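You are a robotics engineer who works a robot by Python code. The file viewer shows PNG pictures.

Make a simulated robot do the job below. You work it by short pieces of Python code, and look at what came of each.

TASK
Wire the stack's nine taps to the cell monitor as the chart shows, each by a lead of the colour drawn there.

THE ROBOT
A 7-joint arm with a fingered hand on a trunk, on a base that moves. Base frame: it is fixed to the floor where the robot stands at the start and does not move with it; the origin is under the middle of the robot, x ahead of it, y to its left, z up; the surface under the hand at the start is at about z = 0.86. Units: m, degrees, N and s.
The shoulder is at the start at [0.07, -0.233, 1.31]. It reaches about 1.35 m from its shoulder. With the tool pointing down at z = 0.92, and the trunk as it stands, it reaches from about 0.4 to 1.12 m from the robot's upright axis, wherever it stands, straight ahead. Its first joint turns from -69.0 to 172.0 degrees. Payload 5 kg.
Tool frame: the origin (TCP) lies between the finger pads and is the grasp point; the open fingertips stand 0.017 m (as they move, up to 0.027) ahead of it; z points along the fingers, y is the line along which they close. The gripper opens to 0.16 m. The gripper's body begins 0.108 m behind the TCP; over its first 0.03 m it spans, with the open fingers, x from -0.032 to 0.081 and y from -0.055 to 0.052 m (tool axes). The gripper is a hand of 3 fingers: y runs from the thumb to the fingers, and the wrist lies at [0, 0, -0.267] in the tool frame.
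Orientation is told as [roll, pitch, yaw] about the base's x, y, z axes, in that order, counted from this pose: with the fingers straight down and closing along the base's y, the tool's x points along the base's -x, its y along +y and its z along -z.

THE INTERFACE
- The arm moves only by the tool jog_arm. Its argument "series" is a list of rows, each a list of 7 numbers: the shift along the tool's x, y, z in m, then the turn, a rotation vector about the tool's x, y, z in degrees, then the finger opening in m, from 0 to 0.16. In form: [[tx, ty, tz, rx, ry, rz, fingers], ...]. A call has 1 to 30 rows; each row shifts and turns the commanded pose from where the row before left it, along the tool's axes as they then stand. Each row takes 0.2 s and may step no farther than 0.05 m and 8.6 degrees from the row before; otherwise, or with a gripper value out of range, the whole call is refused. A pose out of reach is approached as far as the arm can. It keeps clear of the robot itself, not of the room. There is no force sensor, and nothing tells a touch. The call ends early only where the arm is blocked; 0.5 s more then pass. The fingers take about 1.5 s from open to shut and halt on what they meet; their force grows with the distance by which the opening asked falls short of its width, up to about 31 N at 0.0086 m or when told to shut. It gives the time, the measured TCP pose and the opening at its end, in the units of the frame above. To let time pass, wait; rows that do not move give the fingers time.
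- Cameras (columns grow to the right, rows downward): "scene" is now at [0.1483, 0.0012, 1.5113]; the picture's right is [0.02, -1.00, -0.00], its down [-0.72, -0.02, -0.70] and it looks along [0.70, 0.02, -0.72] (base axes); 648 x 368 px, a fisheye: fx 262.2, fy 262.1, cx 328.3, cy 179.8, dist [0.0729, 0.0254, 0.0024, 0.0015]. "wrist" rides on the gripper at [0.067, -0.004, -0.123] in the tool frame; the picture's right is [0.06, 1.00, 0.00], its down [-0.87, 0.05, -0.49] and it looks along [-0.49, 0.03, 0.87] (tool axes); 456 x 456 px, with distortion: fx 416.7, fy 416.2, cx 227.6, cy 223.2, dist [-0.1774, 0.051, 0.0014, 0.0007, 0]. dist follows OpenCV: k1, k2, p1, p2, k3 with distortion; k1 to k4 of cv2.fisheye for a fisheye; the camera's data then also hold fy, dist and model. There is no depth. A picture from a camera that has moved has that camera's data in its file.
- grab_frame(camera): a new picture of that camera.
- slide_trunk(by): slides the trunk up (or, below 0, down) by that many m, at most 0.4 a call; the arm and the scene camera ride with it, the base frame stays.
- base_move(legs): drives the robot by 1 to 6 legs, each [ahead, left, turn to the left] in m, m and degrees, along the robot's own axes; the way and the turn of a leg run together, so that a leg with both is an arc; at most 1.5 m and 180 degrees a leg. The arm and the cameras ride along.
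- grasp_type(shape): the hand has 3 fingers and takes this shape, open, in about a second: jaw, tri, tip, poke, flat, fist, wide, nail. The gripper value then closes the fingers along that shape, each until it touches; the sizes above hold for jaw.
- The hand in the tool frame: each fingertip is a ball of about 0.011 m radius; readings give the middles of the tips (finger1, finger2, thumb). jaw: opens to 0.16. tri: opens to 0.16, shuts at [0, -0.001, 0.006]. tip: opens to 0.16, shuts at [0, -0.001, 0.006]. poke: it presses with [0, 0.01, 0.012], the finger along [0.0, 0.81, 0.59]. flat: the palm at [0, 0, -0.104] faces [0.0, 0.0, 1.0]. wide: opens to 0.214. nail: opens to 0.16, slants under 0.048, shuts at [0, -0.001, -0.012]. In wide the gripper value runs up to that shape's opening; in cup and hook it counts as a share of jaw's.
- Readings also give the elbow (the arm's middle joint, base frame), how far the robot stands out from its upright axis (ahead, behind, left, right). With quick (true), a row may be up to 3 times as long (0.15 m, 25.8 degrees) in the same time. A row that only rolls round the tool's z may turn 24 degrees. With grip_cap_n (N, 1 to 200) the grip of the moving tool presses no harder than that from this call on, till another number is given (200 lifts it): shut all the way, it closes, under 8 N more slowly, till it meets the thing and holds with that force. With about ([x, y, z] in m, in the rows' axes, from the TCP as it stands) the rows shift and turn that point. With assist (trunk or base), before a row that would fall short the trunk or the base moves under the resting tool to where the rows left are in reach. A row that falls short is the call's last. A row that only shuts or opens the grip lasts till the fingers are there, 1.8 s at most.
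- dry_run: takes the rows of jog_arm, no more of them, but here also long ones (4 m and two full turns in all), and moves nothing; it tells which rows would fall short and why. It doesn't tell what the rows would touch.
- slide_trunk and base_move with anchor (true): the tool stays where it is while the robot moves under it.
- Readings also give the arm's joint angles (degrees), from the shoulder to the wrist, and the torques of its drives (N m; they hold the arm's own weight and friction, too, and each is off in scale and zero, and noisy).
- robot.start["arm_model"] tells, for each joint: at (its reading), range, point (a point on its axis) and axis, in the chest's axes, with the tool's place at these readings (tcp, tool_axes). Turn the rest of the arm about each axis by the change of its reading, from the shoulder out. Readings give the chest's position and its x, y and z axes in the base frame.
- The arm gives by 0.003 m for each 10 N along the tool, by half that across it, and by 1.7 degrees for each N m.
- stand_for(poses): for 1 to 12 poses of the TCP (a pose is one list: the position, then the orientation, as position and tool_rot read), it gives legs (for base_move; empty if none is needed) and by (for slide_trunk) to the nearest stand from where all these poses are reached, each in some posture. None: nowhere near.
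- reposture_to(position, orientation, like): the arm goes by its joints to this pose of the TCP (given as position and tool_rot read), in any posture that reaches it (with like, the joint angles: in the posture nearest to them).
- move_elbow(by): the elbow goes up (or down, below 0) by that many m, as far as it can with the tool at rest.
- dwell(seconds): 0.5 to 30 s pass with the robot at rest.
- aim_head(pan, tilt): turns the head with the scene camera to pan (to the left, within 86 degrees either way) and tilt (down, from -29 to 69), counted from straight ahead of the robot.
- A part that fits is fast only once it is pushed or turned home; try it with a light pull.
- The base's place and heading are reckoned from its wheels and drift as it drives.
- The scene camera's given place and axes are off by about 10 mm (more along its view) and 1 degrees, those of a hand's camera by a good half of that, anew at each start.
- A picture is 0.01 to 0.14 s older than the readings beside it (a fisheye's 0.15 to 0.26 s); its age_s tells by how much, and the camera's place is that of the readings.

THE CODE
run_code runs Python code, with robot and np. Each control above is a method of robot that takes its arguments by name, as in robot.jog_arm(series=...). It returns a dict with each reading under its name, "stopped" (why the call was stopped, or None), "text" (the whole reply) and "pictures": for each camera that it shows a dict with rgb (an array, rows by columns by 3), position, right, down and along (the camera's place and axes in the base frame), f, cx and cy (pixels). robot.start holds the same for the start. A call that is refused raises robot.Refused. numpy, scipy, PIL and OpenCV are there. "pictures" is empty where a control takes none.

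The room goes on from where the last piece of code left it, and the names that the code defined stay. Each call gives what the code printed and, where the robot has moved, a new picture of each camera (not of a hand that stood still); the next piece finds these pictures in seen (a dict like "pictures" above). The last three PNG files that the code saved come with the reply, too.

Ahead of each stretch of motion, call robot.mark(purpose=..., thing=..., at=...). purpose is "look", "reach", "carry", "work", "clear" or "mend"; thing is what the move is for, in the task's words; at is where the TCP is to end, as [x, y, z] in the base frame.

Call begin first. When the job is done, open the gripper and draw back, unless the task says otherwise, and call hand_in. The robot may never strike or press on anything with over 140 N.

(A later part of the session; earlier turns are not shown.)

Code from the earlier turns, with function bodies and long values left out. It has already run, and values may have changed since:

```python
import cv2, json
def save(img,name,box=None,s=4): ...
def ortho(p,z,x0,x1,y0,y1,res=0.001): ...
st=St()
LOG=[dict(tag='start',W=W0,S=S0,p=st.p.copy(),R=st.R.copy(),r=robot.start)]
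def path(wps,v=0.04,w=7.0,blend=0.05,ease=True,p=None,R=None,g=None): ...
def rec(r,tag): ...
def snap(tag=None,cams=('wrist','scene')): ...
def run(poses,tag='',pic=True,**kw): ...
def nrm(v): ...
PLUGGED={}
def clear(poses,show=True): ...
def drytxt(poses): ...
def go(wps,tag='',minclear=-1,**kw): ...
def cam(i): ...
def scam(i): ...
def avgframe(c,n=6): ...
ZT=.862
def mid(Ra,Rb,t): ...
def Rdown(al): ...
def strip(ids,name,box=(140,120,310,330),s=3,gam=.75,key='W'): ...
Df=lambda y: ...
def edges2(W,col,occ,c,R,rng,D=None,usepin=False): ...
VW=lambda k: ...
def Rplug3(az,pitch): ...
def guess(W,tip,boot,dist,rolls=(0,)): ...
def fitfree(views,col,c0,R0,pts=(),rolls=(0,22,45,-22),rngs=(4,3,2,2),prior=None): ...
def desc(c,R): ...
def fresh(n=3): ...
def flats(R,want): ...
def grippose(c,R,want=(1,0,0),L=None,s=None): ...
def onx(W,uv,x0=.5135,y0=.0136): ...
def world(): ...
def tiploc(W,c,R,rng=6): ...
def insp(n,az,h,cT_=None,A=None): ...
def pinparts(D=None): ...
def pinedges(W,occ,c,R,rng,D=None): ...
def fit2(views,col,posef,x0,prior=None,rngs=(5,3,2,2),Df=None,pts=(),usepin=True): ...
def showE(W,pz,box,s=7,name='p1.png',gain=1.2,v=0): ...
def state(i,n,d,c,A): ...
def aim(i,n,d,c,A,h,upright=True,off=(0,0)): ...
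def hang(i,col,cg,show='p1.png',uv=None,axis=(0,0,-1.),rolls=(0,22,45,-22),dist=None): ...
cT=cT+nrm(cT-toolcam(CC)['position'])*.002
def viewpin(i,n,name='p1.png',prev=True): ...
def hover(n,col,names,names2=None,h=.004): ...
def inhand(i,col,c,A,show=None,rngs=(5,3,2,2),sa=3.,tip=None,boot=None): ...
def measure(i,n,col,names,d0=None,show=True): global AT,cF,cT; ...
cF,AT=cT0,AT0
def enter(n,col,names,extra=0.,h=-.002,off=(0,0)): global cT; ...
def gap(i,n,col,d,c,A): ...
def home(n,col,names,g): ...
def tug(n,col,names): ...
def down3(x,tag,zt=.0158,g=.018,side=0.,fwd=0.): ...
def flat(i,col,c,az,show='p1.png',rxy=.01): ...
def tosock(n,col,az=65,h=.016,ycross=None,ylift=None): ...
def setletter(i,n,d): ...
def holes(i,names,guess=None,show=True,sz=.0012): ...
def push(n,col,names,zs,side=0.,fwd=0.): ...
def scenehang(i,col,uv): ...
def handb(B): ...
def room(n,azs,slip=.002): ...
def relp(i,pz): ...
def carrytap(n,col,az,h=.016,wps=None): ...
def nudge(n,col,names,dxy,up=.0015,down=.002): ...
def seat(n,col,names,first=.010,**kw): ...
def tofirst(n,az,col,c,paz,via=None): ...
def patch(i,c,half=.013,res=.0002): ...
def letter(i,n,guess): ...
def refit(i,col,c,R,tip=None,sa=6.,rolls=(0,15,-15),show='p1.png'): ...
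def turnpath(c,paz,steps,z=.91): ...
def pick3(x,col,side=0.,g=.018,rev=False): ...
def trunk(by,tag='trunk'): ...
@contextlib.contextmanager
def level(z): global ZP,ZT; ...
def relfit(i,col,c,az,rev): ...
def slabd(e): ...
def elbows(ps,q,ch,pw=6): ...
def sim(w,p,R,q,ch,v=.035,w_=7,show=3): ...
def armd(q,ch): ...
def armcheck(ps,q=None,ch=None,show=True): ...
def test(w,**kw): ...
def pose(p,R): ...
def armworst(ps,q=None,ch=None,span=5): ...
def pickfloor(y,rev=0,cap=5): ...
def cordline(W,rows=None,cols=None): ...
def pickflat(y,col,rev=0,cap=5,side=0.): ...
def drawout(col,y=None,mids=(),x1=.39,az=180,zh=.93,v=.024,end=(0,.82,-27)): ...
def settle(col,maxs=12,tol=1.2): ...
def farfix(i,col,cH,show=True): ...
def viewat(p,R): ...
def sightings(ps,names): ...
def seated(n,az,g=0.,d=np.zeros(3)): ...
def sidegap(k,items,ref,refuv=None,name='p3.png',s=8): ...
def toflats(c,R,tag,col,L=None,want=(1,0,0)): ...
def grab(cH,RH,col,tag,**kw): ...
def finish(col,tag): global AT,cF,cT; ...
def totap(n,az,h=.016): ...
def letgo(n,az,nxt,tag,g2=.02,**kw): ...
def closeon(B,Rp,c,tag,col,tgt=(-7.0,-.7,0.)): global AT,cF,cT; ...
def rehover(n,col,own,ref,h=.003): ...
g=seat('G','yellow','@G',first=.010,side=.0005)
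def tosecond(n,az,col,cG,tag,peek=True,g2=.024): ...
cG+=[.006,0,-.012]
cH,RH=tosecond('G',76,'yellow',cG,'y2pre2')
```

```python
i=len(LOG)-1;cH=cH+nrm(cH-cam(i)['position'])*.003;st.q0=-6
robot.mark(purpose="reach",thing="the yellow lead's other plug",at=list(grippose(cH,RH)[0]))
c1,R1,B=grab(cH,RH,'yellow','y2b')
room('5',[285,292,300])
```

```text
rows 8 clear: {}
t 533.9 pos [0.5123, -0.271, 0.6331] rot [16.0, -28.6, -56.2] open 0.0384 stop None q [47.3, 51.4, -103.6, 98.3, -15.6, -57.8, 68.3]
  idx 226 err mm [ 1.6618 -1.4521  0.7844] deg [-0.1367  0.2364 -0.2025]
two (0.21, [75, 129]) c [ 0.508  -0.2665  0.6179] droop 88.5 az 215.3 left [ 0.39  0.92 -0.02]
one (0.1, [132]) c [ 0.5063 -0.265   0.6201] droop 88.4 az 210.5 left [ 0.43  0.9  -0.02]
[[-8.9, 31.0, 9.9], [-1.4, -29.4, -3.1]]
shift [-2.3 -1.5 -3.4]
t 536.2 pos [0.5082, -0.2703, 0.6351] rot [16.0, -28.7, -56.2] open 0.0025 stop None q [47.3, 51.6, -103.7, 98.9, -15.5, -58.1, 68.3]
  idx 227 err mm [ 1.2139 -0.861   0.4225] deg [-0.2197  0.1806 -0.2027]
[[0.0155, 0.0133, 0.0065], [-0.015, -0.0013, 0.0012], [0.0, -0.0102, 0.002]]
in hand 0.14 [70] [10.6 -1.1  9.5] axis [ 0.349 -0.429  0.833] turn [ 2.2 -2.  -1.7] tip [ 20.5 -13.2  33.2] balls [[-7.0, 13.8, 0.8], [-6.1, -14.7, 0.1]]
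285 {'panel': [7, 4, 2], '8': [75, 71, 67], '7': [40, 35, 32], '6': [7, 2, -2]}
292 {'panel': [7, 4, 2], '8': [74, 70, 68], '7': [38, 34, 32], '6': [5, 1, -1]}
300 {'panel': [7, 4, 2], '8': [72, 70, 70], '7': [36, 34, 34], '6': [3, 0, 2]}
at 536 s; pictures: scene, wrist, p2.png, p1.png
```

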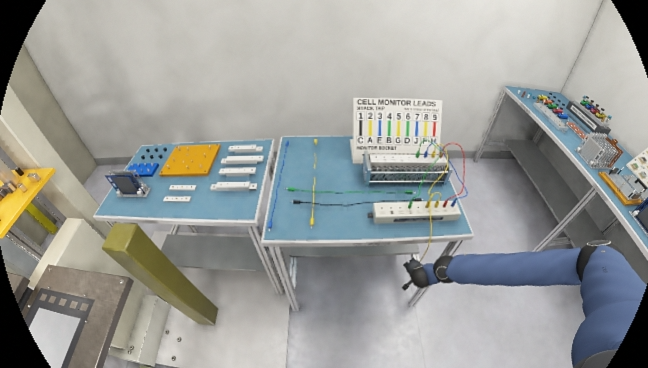

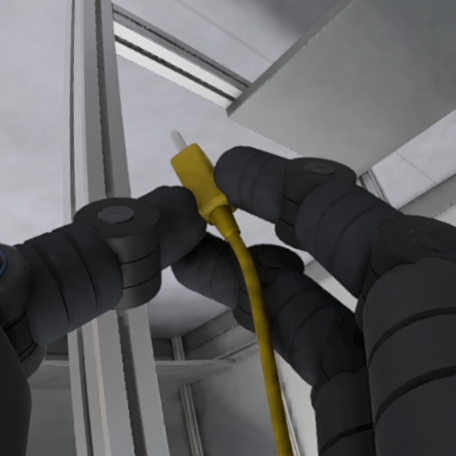

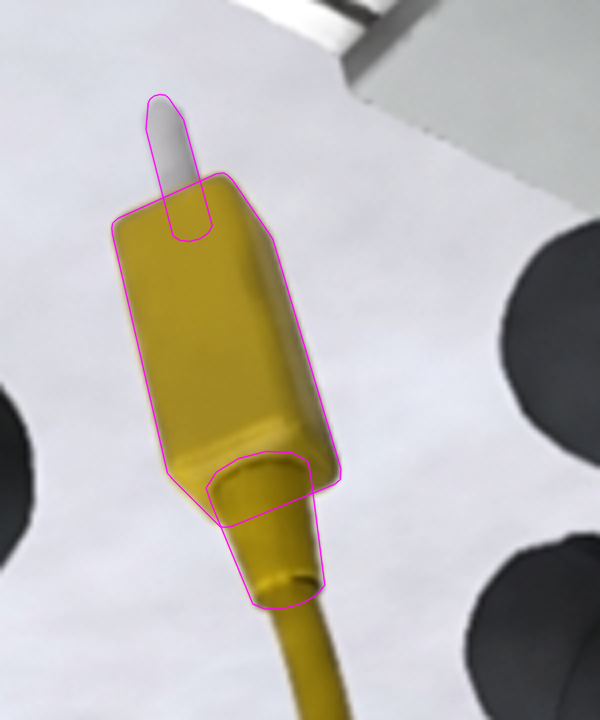

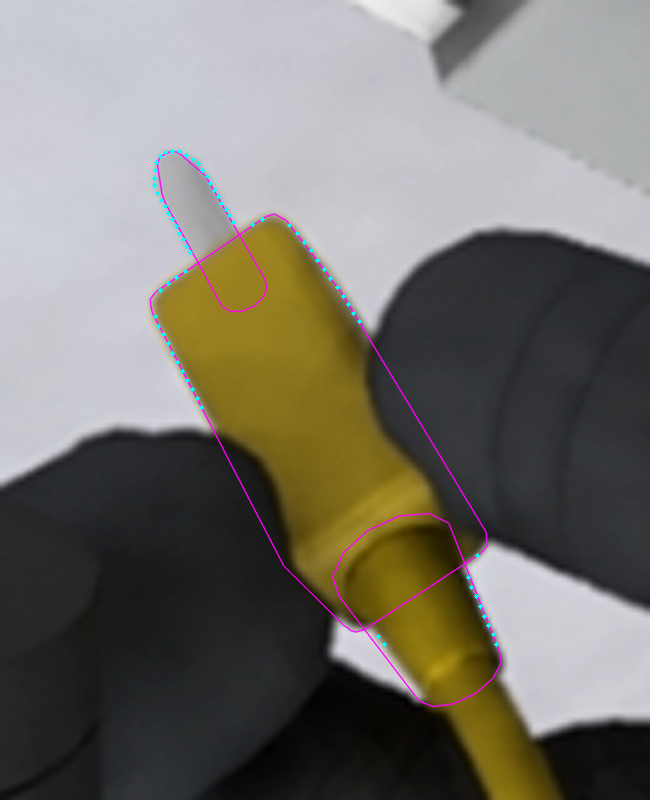

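```python
import inspect
room('5',[285,292,298,305])
st.q0=-6.5
carrytap('5','yellow',294)
```

```text
285 {'panel': [7, 4, 2], '8': [75, 71, 67], '7': [40, 35, 32], '6': [7, 2, -2]}
292 {'panel': [7, 4, 2], '8': [74, 70, 68], '7': [38, 34, 32], '6': [5, 1, -1]}
298 {'panel': [7, 4, 2], '8': [72, 70, 69], '7': [37, 34, 34], '6': [3, 0, 1]}
305 {'panel': [7, 4, 2], '8': [71, 70, 71], '7': [35, 34, 35], '6': [2, 0, 3]}
rows 28 clear: {'strip': (np.float64(33.7), 27, 3), 'table': (np.float64(27.6), 5, 2), 'p6': (np.float64(22.2), 27, 3)}
t 542.5 pos [0.8585, -0.2262, 1.0298] rot [27.1, -20.5, -103.7] open 0.0027 stop None q [98.3, 26.1, -122.8, 78.4, -69.4, -20.3, 152.6]
  idx 228 err mm [ 1.7174 -1.4182 -0.0501] deg [-0.031   0.1721 -0.008 ]
at 542 s; pictures: scene, wrist, p1.png, p2.png
```

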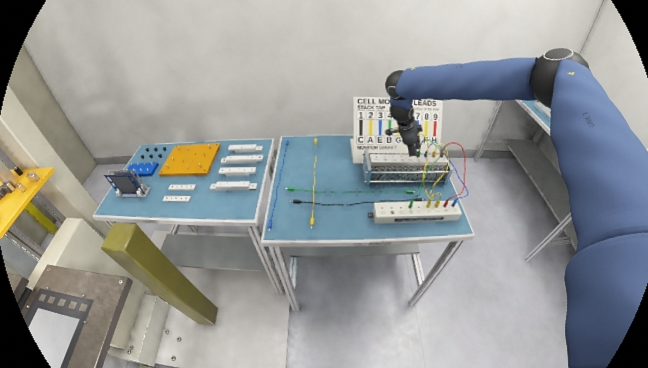

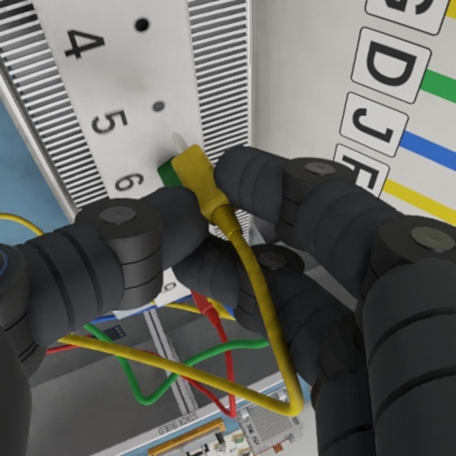

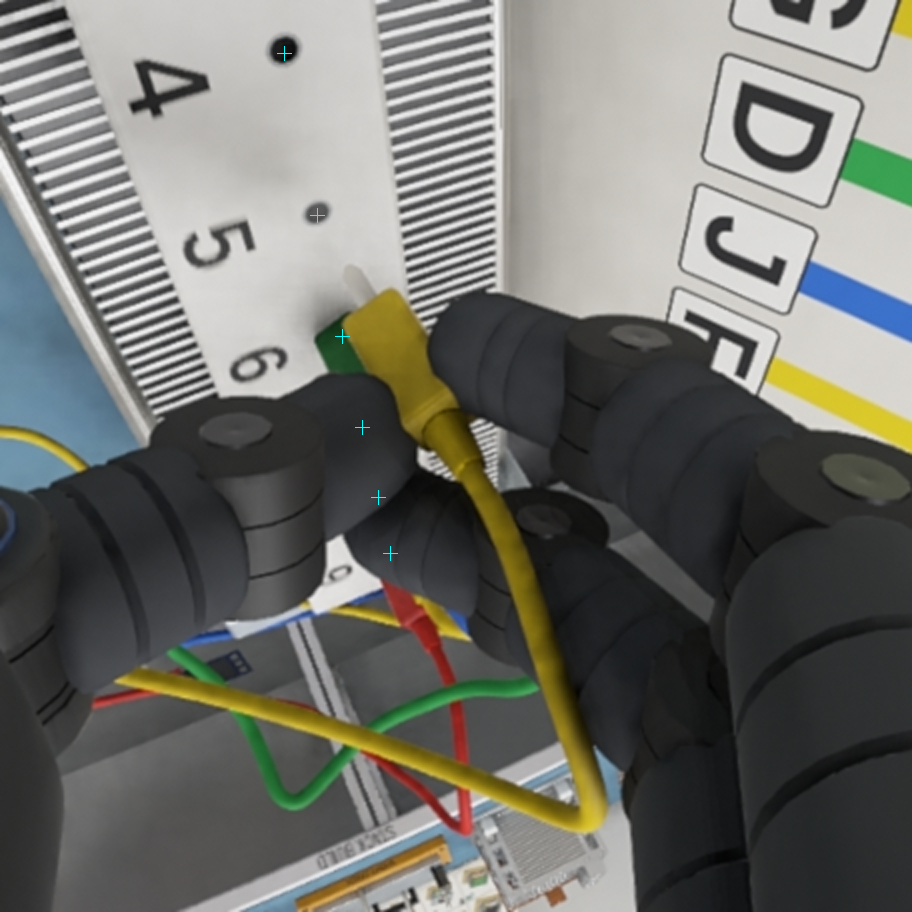

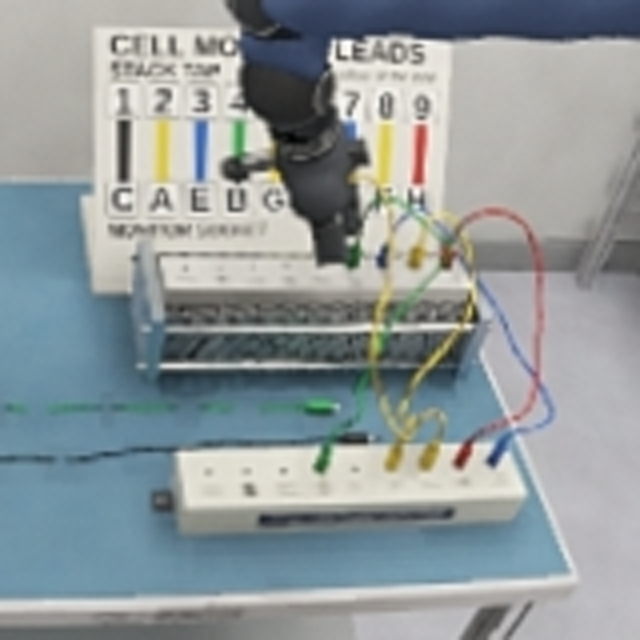

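```python
hover('5','yellow','45')
```

```text
4 [141.5  24.6] area 145 contrast 193
   5 [158.1 106. ] area 98 contrast 129
  offset mm [ 0.07  0.48 -0.13] res [[-0.0, -0.0], [0.0, 0.1]]
in hand 0.21 [63] [10.7 -0.6  9.2] axis [ 0.319 -0.437  0.841] turn [-0.9 -1.4 -1.3] tip [ 19.7 -13.   33.1] balls [[-6.8, 13.3, 1.2], [-5.3, -15.2, 0.0]]
tip-hole mm [ 0.7 -2.  16.3] tilt deg [-0.8 -1.7]
rows 3 clear: {'stack': (np.float64(31.0), 2, 3), 'strip': (np.float64(21.0), 2, 3), 'p7': (np.float64(36.8), 2, 2), 'p6': (np.float64(11.2), 2, 2)}
t 544.0 pos [0.8577, -0.224, 1.0174] rot [27.5, -18.4, -104.0] open 0.0027 stop None q [97.5, 27.2, -122.2, 79.5, -67.5, -21.2, 153.1]
  idx 229 err mm [2.2016 0.0637 0.0686] deg [ 0.2047  0.0776 -0.1695]
   4 [155.4  44.9] area 151 contrast 182
   5 [171.7 127.9] area 110 contrast 118
  offset mm [ 0.87  0.53 -0.04] res [[-0.0, -0.0], [0.0, 0.0]]
in hand 0.22 [72] [10.3 -0.6 10.4] axis [ 0.331 -0.444  0.833] turn [ 1.  1. -0.] tip [ 19.6 -13.2  34. ] balls [[-7.7, 13.3, -0.1], [-6.1, -15.2, -0.7]]
tip-hole mm [-0.4 -0.1  3.2] tilt deg [-0.3  0.9]
at 544 s; pictures: scene, wrist, p1.png
```

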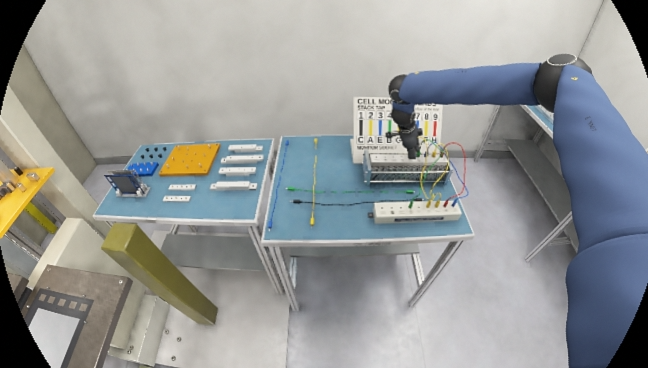

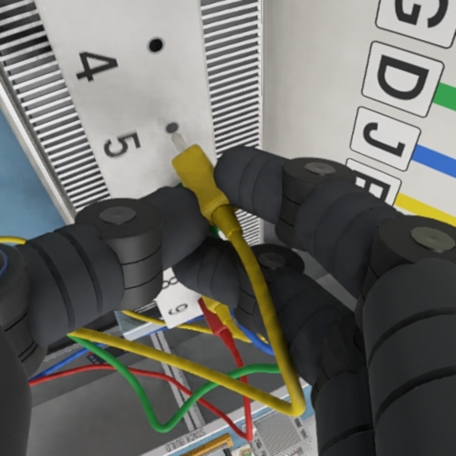

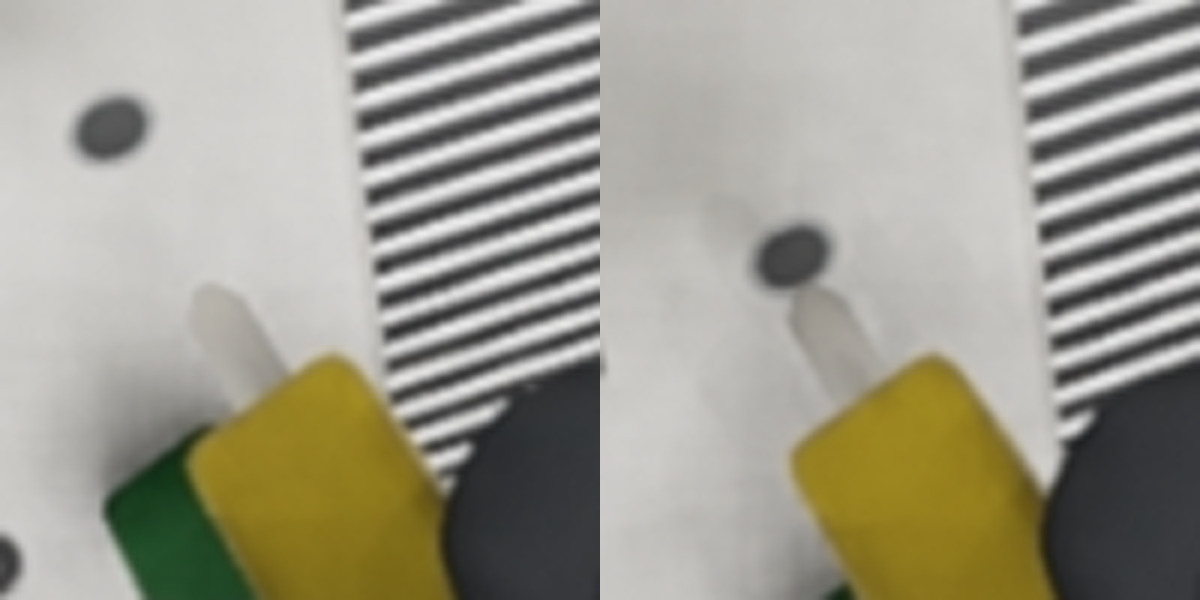

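```python
enter('5','yellow','4')
```

```text
tip-hole mm [-0.4 -0.1  3.2] tilt deg [-0.3  0.9]
move [ 0.4  0.1 -5.2]
t 544.9 pos [0.8562, -0.2246, 1.0121] rot [27.5, -18.5, -104.0] open 0.0027 stop None q [97.0, 27.1, -122.2, 79.1, -67.2, -21.4, 152.8]
  idx 230 err mm [ 0.2847 -0.5897  0.0057] deg [ 0.1076  0.1016 -0.1696]
   4 [159.1  50.9] area 162 contrast 174
  offset mm [ 0.35  1.44 -0.  ] res [[0.0, 0.0]]
in hand 0.24 [69] [10.3 -0.6 10.5] axis [ 0.315 -0.437  0.842] turn [-0.1 -1.1 -0.1] tip [ 19.2 -13.1  34.4] balls [[-7.8, 13.3, 0.1], [-6.2, -15.2, -0.6]]
[[0.0155, 0.0133, 0.0065], [-0.015, -0.0013, 0.0012], [0.0, -0.0102, 0.002]] [61.23, 1.01, 8.92, -4.98, 0.8, -1.01, 0.51]
at 545 s; pictures: scene, wrist, p1.png
```

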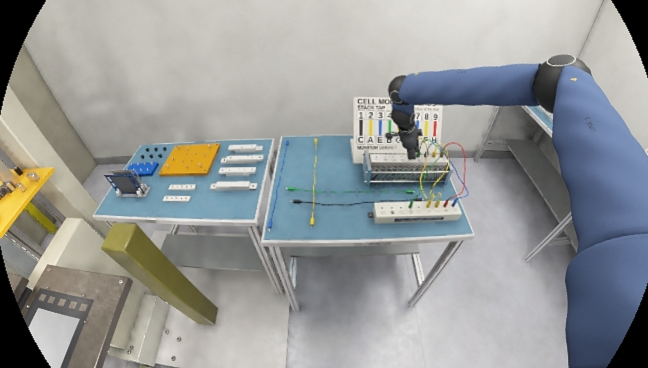

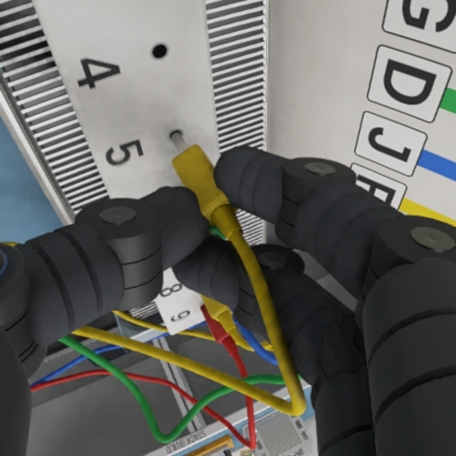

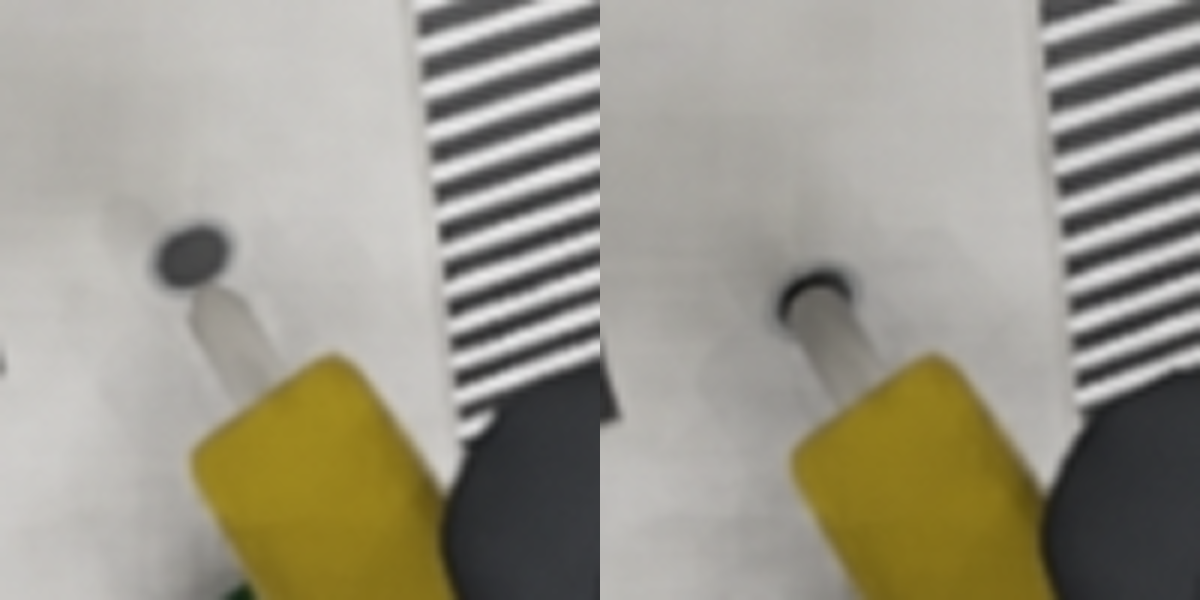

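```python
st.cA=(cF,AT)
g=seat('5','yellow','4',first=.011);print(g)
```

```text
t 546.0 pos [0.8571, -0.2242, 1.0025] rot [27.5, -18.4, -104.0] open 0.0027 stop None q [94.3, 27.9, -118.6, 78.1, -68.5, -23.9, 151.3]
  idx 231 err mm [ 1.1847 -0.1897  1.4057] deg [ 0.2047  0.0776 -0.1695]
[[0.0155, 0.0133, 0.0065], [-0.0138, 0.0009, 0.0011], [-0.0006, -0.0078, 0.002]] [57.25, 1.2, 7.96, -3.59, 0.94, -0.61, 0.25]
gap mm 6.0 tilt [ 0.3 -0.1] lat [0.2 0.4] 0.09 [37] 15
t 547.0 pos [0.855, -0.2244, 0.9955] rot [27.9, -18.3, -104.2] open 0.0031 stop None q [93.5, 27.9, -118.5, 77.7, -67.7, -24.5, 151.0]
  idx 232 err mm [-0.9153 -0.3897  9.0801] deg [ 0.2098 -0.3151 -0.2429]
[[0.0159, 0.014, 0.0078], [-0.0149, 0.0, 0.0021], [-0.0007, -0.0079, 0.0004]] [43.95, 1.36, 4.67, -2.68, 1.95, 1.05, 0.21]
gap mm 0.9 tilt [ 0.9 -0.5] lat [0.  1.3] 0.12 [33] 14
t 547.8 pos [0.8568, -0.2241, 0.997] rot [27.5, -18.5, -103.9] open 0.0032 stop None q [93.7, 28.0, -118.2, 77.9, -68.3, -24.3, 150.9]
  idx 233 err mm [ 0.8847 -0.0897  0.    ] deg [ 0.1075  0.1017 -0.0696]
[63.7, 3.5, 10.1, -5.08, 1.07, -1.61, 0.18]
gap mm 0.3 tilt [-0.5 -0.8] lat [0.2 0.3] 0.15 [38] 16
0.00032369028342995806
at 548 s; pictures: scene, wrist, p2.png, p1.png
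```

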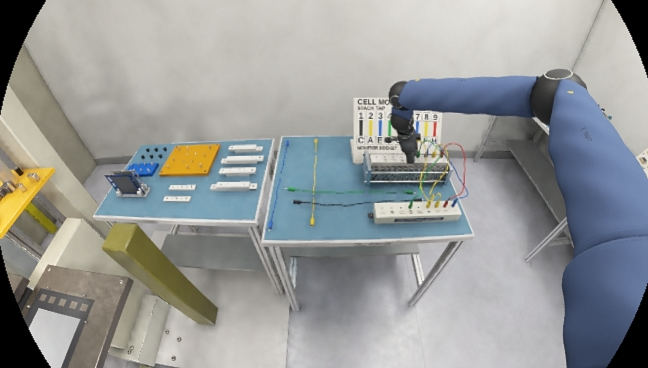

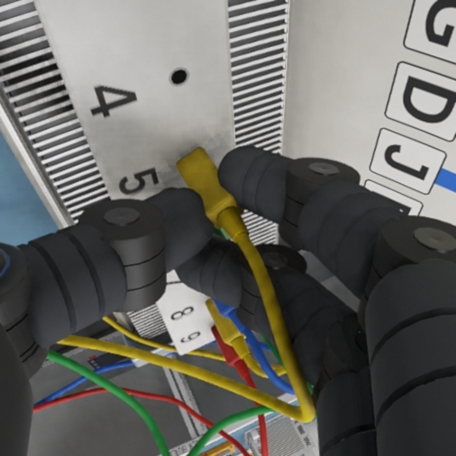

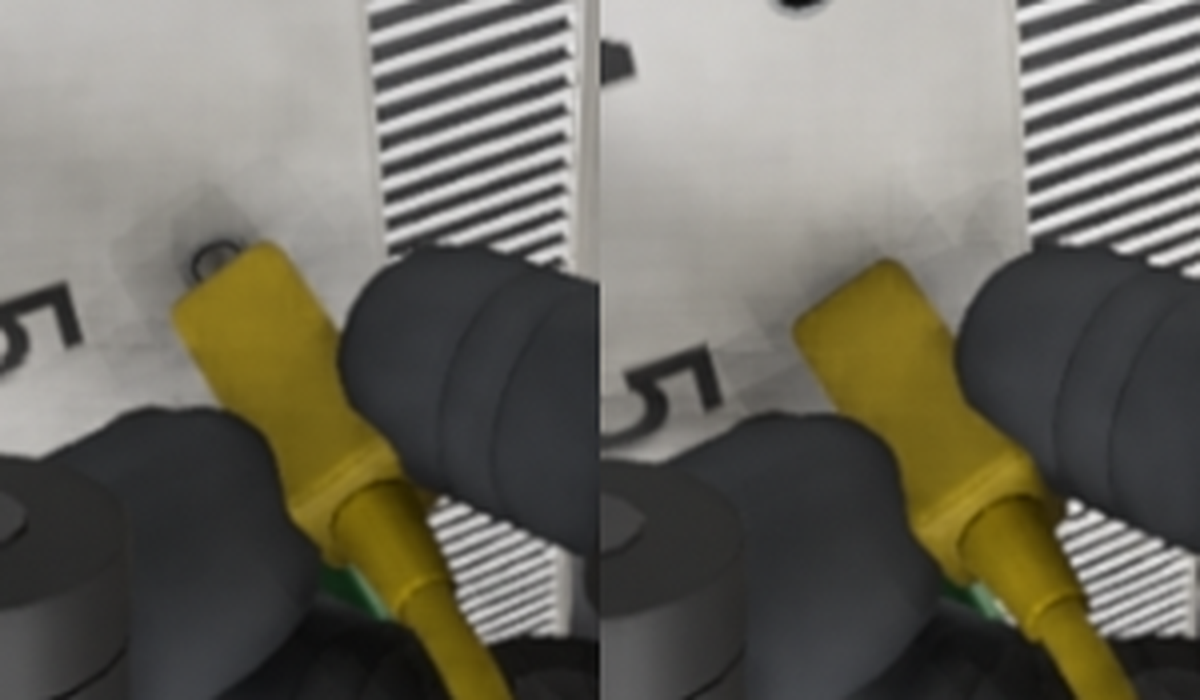

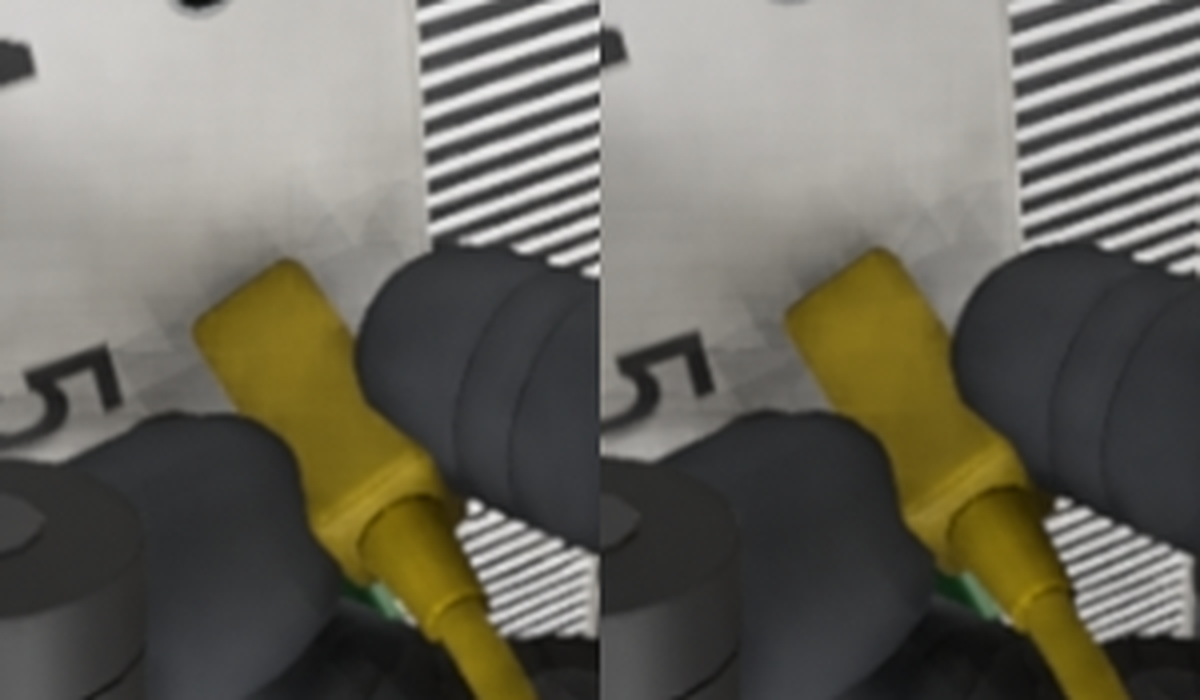

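```python
S=dict(scam(len(LOG)-1));S['rgb']=np.clip(avgframe('scene',12),0,255).astype(np.uint8)
o=ortho(S,ZT+.003,.45,1.05,-.5,.42,res=.001)
from PIL import Image
Image.fromarray(cv2.resize(o,None,fx=1.4,fy=1.4,interpolation=cv2.INTER_CUBIC)).save('p1.png')
save(S['rgb'],'p2.png',(255,125,485,250),6)
```

```text
at 548 s; pictures: p1.png, p2.png
```

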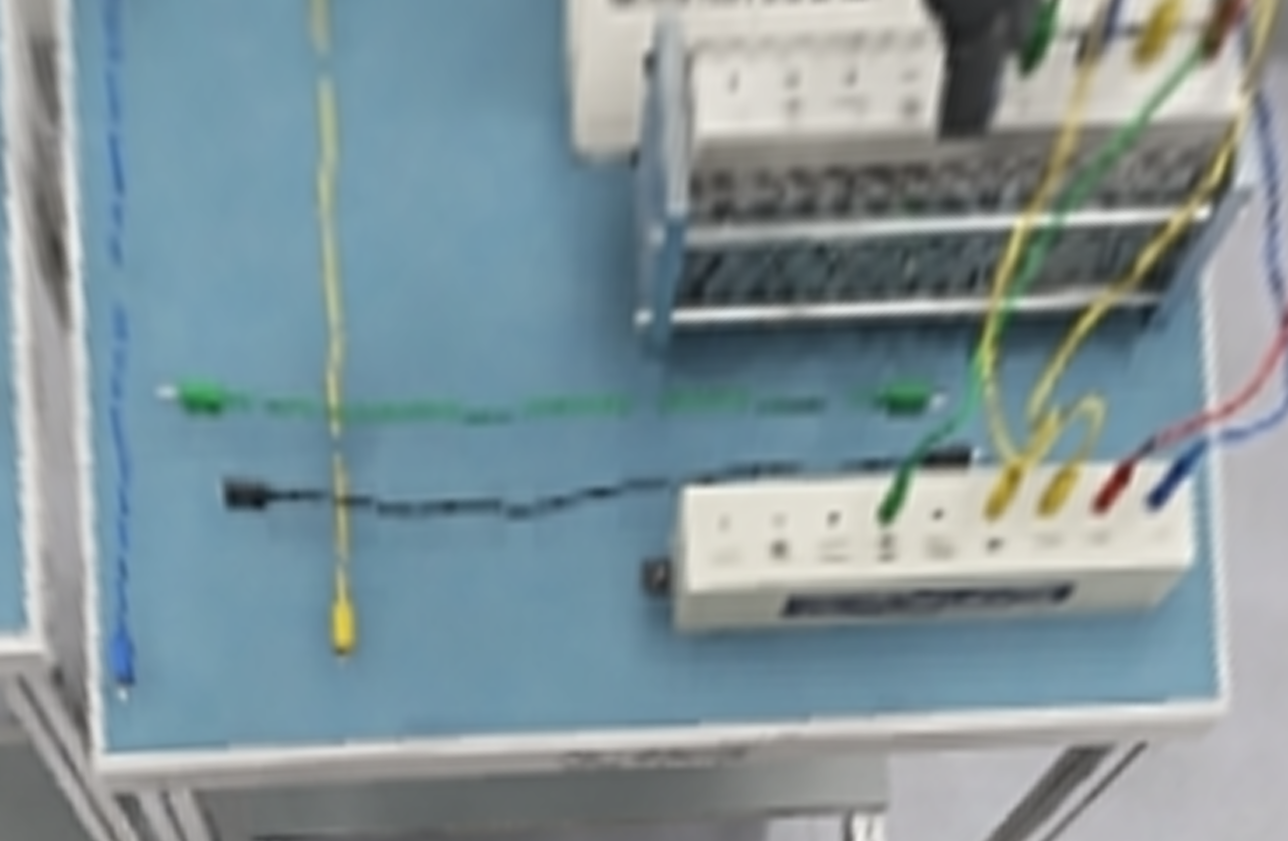

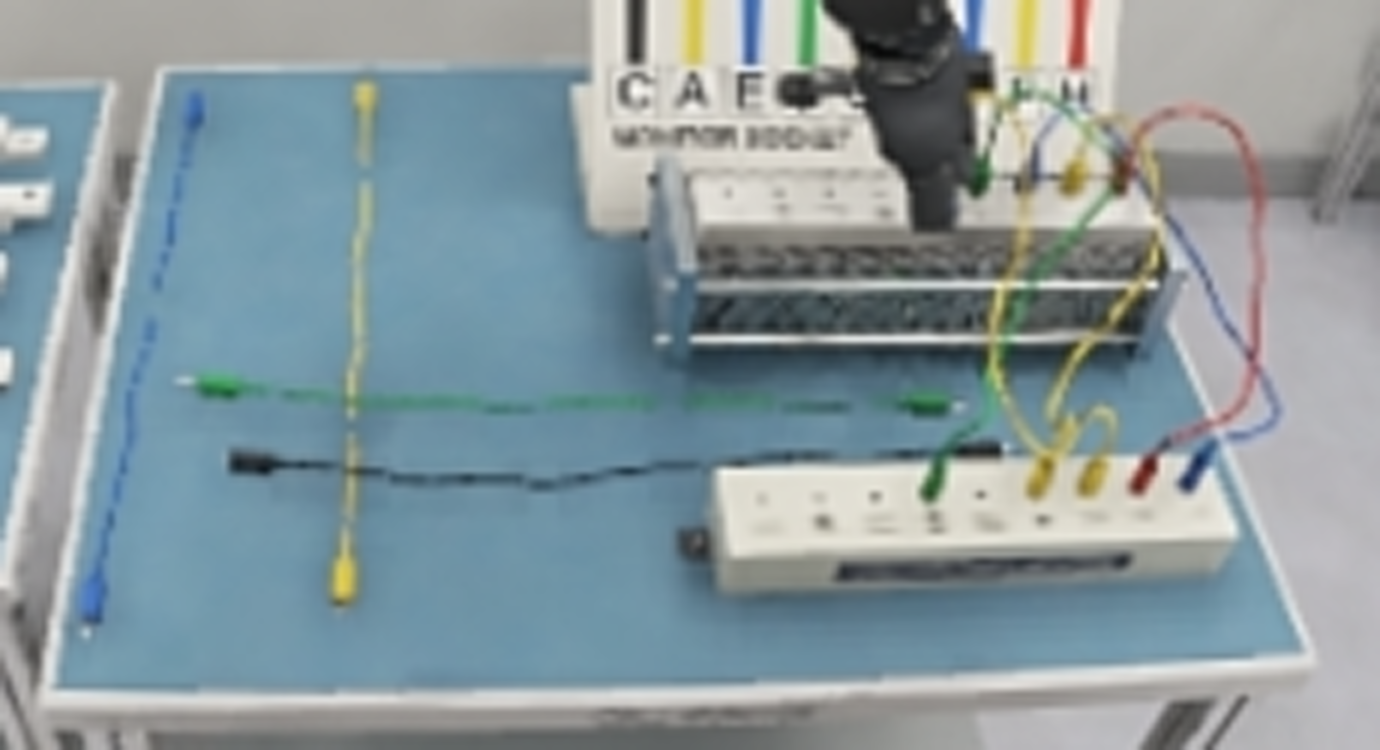

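```python
x,y=tofirst('5',294,'green',[0.7575,0.279],90,via=[((.80,-.11,1.075),mid(st.R,Rdown(90),.3),.019),((.762,.22,.99),Rdown(90),.019)])
```

```text
t 550.1 pos [0.8388, -0.1903, 1.0418] rot [27.6, -18.5, -103.8] open 0.0182 stop None q [96.3, 27.2, -116.5, 82.2, -73.5, -23.9, 155.8]
  idx 234 err mm [-1.3955  0.6443 -0.4093] deg [0.0847 0.0098 0.0622]
rows 15 clear: {'table': (np.float64(31.6), 14, 1)}
t 553.9 pos [0.7584, 0.2791, 0.9087] rot [-0.1, -0.2, -89.9] open 0.0188 stop None q [83.2, -6.9, -110.3, 49.2, -70.9, 7.0, 148.5]
  idx 235 err mm [ 2.4 -1.9 -1.3] deg [-0.2001  0.0998  0.0998]
flat [ 0.7592  0.2787 84.1366] [117] 0.3 score 0.89 | free z [ 0.7592  0.2793  0.8691 84.2178] 0.2
at 554 s; pictures: scene, wrist, p2.png, p3.png, p1.png
```

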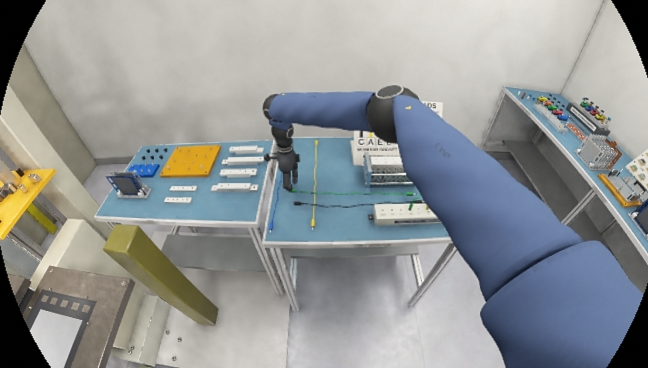

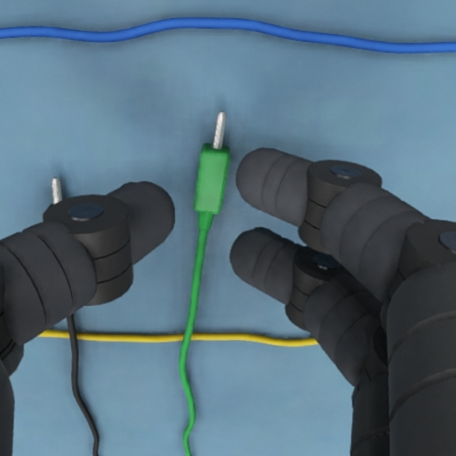

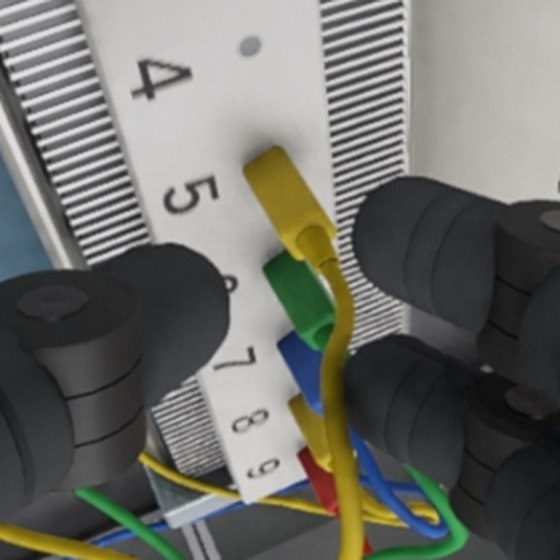

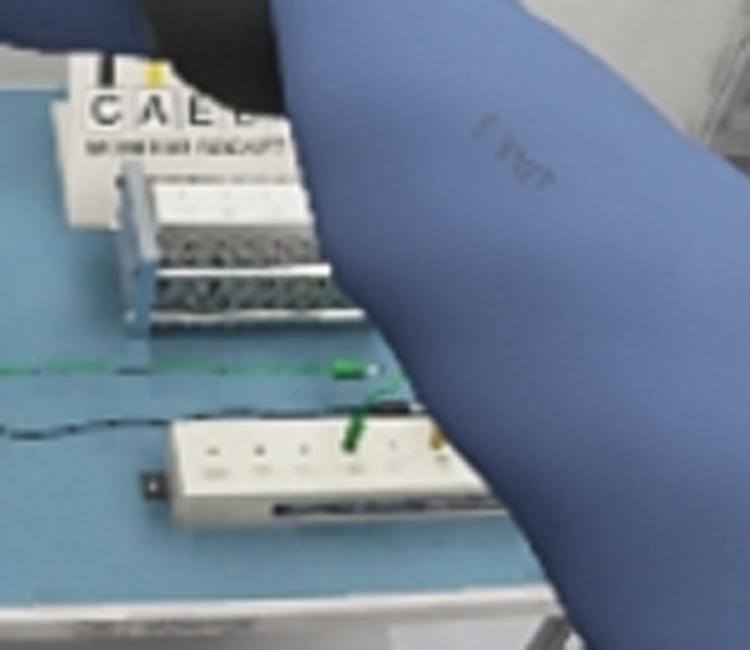

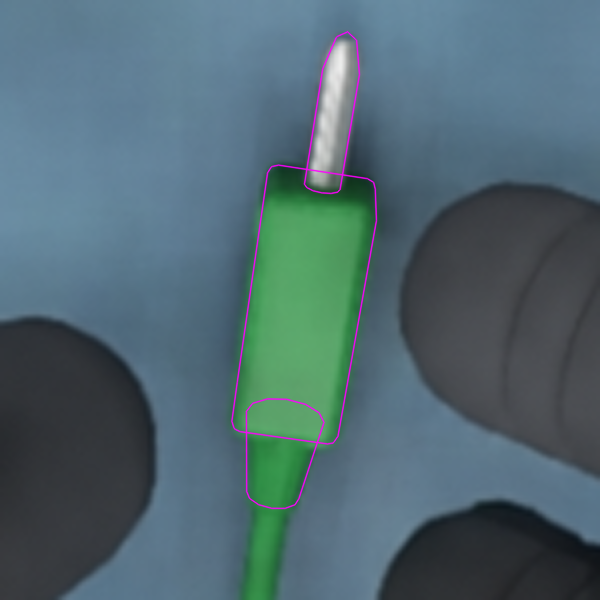

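```python
ok=pick3(x,'green')
```

```text
rows 4 clear: {'table': (np.float64(-0.5), 3, 1)}
t 555.1 pos [0.7595, 0.2785, 0.8776] rot [-0.3, 0.0, -96.2] open 0.0187 stop None q [80.4, -7.8, -109.7, 45.4, -70.3, 5.7, 152.0]
  idx 236 err mm [ 1.4458 -1.4816 -0.3178] deg [ 0.0315  0.2983 -0.3366]
[[0.0146, 0.019, 0.0061], [-0.0145, 0.0199, 0.0058], [0.0003, -0.0227, 0.0049]] ball heights [ 9.7 10.1 11.1]
flat [ 0.7598  0.2789 84.0002] [134] 0.25 score 0.82 | free z [ 0.7596  0.2784  0.8663 83.9083] 0.21
[[14.6, -17.9, 4.1], [-14.5, -18.8, 4.5], [0.4, 23.8, 5.5]]
axial 0.2 height -0.4 lateral 2.0
t 556.2 pos [0.7592, 0.2792, 0.879] rot [-0.6, -0.1, -96.0] open 0.0092 stop None q [80.3, -8.2, -109.8, 44.6, -70.5, 6.2, 151.6]
  idx 237 err mm [-0.0461 -0.4809  1.0822] deg [-0.0375  0.6071 -0.1371]
[[0.0149, 0.012, 0.0061], [-0.0151, 0.0136, 0.006], [0.0002, -0.0186, 0.0052]] 0.0092
at 556 s; pictures: scene, wrist, p2.png, p1.png
```

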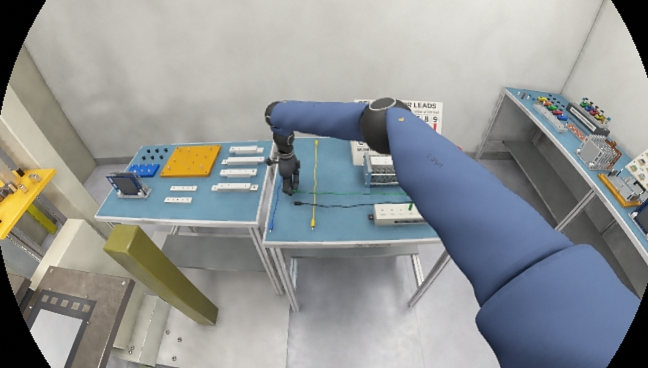

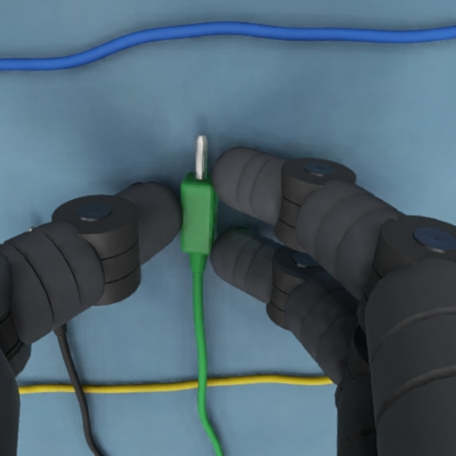

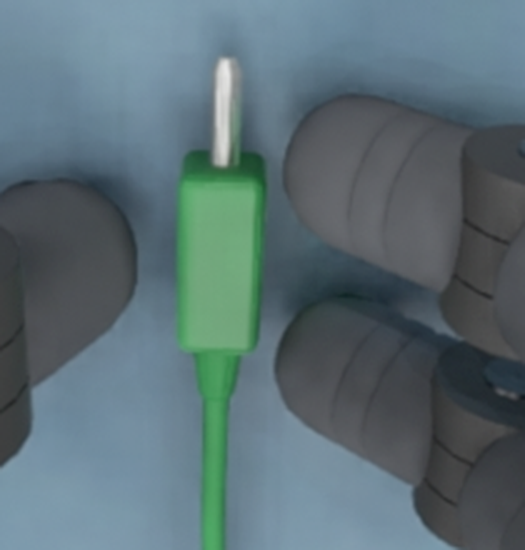

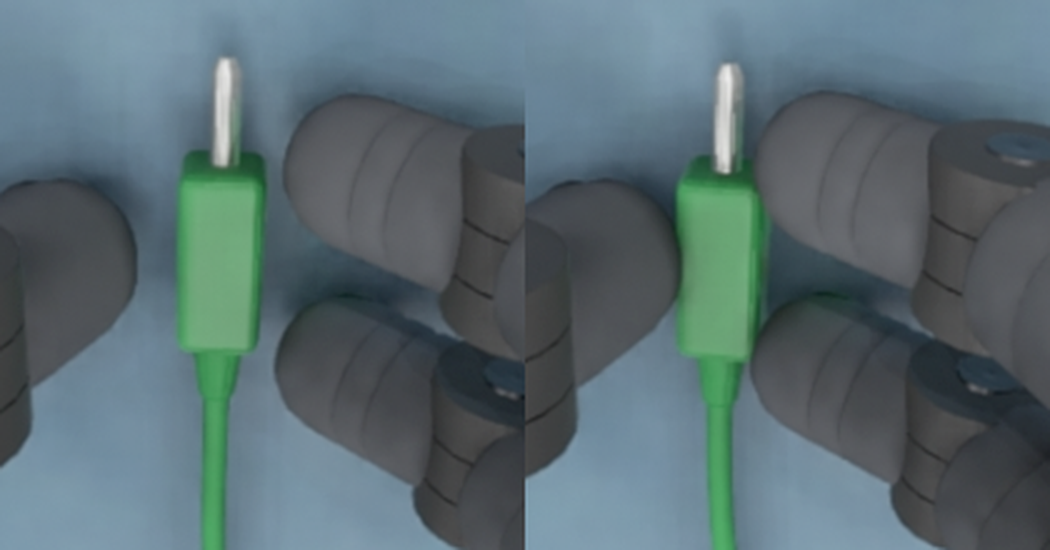

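```python
def arcout(col,mids,y,x1=.39,az=178,zh=.915,v=.024,end=(0,.82,-27),release=True):
    p=st.p.copy();up=max(LOG[-1]['p'][2]-p[2],0);xe=x1-(y-.1)*.05
    robot.mark(purpose="carry",thing="the %s plug, over the table's edge to take it there by its flats"%col,at=[xe+end[0],y,end[1]])
    r=go([(p+[0,0,.008+up],None,None),(p+[-.003,0,.018+up],None,None)]+list(mids)+[((xe+.012,y+.008,zh-.01),Rplug3(az-4,0),None),((xe-.005,y,.865),Rplug3(az,-14),None),((xe+end[0],y,end[1]),Rplug3(az,end[2]),None)],'out',v=v,w=6,blend=.02,minclear=-.003)
    print(r['fingertips'],r['opening']);i=len(LOG)-1
    if release and r['opening']>.005:
        r=run([(st.p,st.R,.036)],'rel',grip_cap_n=200,pic=False);r=robot.dwell(seconds=1.0);rec(r,'settle');snap();j=fresh()
        strip([i,j],'p2.png',box=(100,60,330,330),s=2)
    return np.array([xe+.09,y,.725])
mids=[((.72,.275,.905),Rplug3(98,2),None),((.64,.24,.915),Rplug3(122,4),None),((.555,.165,.92),Rplug3(145,5),None),((.485,.09,.918),Rplug3(162,4),None)]
cg=arcout('green',mids,.03)
save(LOG[-1]['S']['rgb'],'p3.png',(255,125,485,300),5)
```

```text
rows 26 clear: {'table': (np.float64(11.2), 0, 2)}
t 562.0 pos [0.395, 0.0315, 0.8212] rot [0.1, -26.7, -2.1] open 0.007 stop None q [79.5, 17.4, -130.4, 124.1, -68.0, -57.5, 110.9]
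  idx 238 err mm [1.5 1.5 1.2] deg [ 0.0999  0.2966 -0.0548]
[[0.0152, 0.0126, 0.0067], [-0.0151, 0.0136, 0.006], [0.0004, -0.0172, 0.0046]] 0.007
t 563.1 pos [0.3952, 0.0315, 0.821] rot [0.1, -26.7, -2.1] open 0.0358 stop None q [79.5, 17.4, -130.4, 124.1, -68.0, -57.5, 110.9]
  idx 239 err mm [1.7 1.5 1. ] deg [ 0.0999  0.2966 -0.0548]
at 566 s; pictures: scene, wrist, p2.png, p3.png
```

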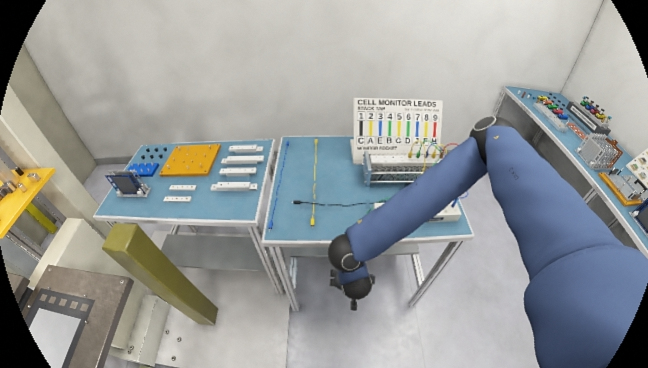

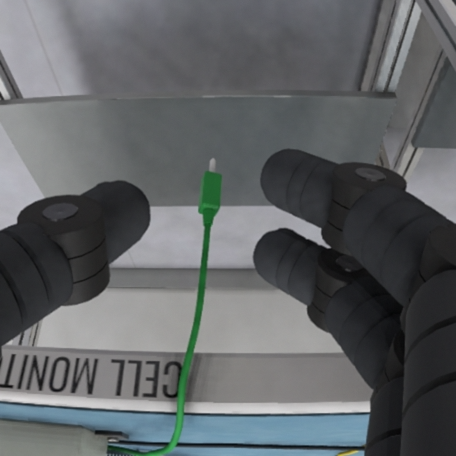

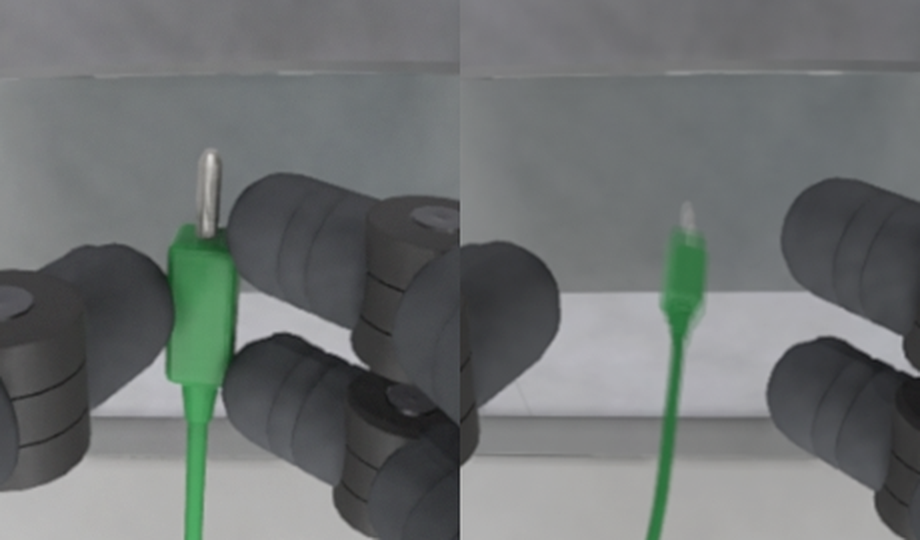

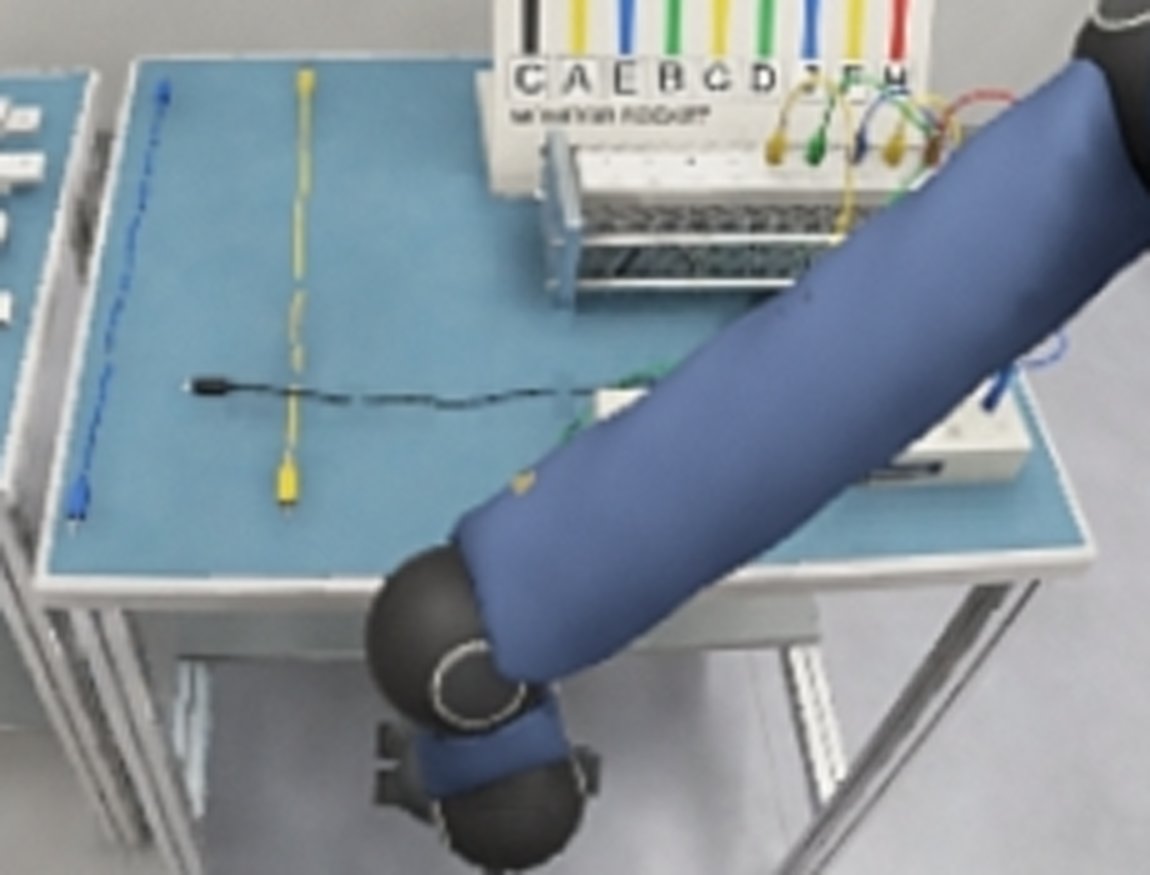

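```python
i=settle('green');cH,RH=hang(i,'green',cg);print(cH)
```

```text
spread px 0.1
   (0.16, [62]) c [0.4691 0.0279 0.7491] droop 88.0 az 28.1 left [0.13 0.99 0.02]
   (0.19, [64]) c [0.4895 0.0271 0.732 ] droop 87.1 az 157.4 left [0.27 0.96 0.01]
   (0.19, [62]) c [0.4866 0.0274 0.7339] droop 88.9 az 133.2 left [-0.12  0.99  0.02]
[0.4691 0.0279 0.7491]
at 566 s; pictures: p1.png
```

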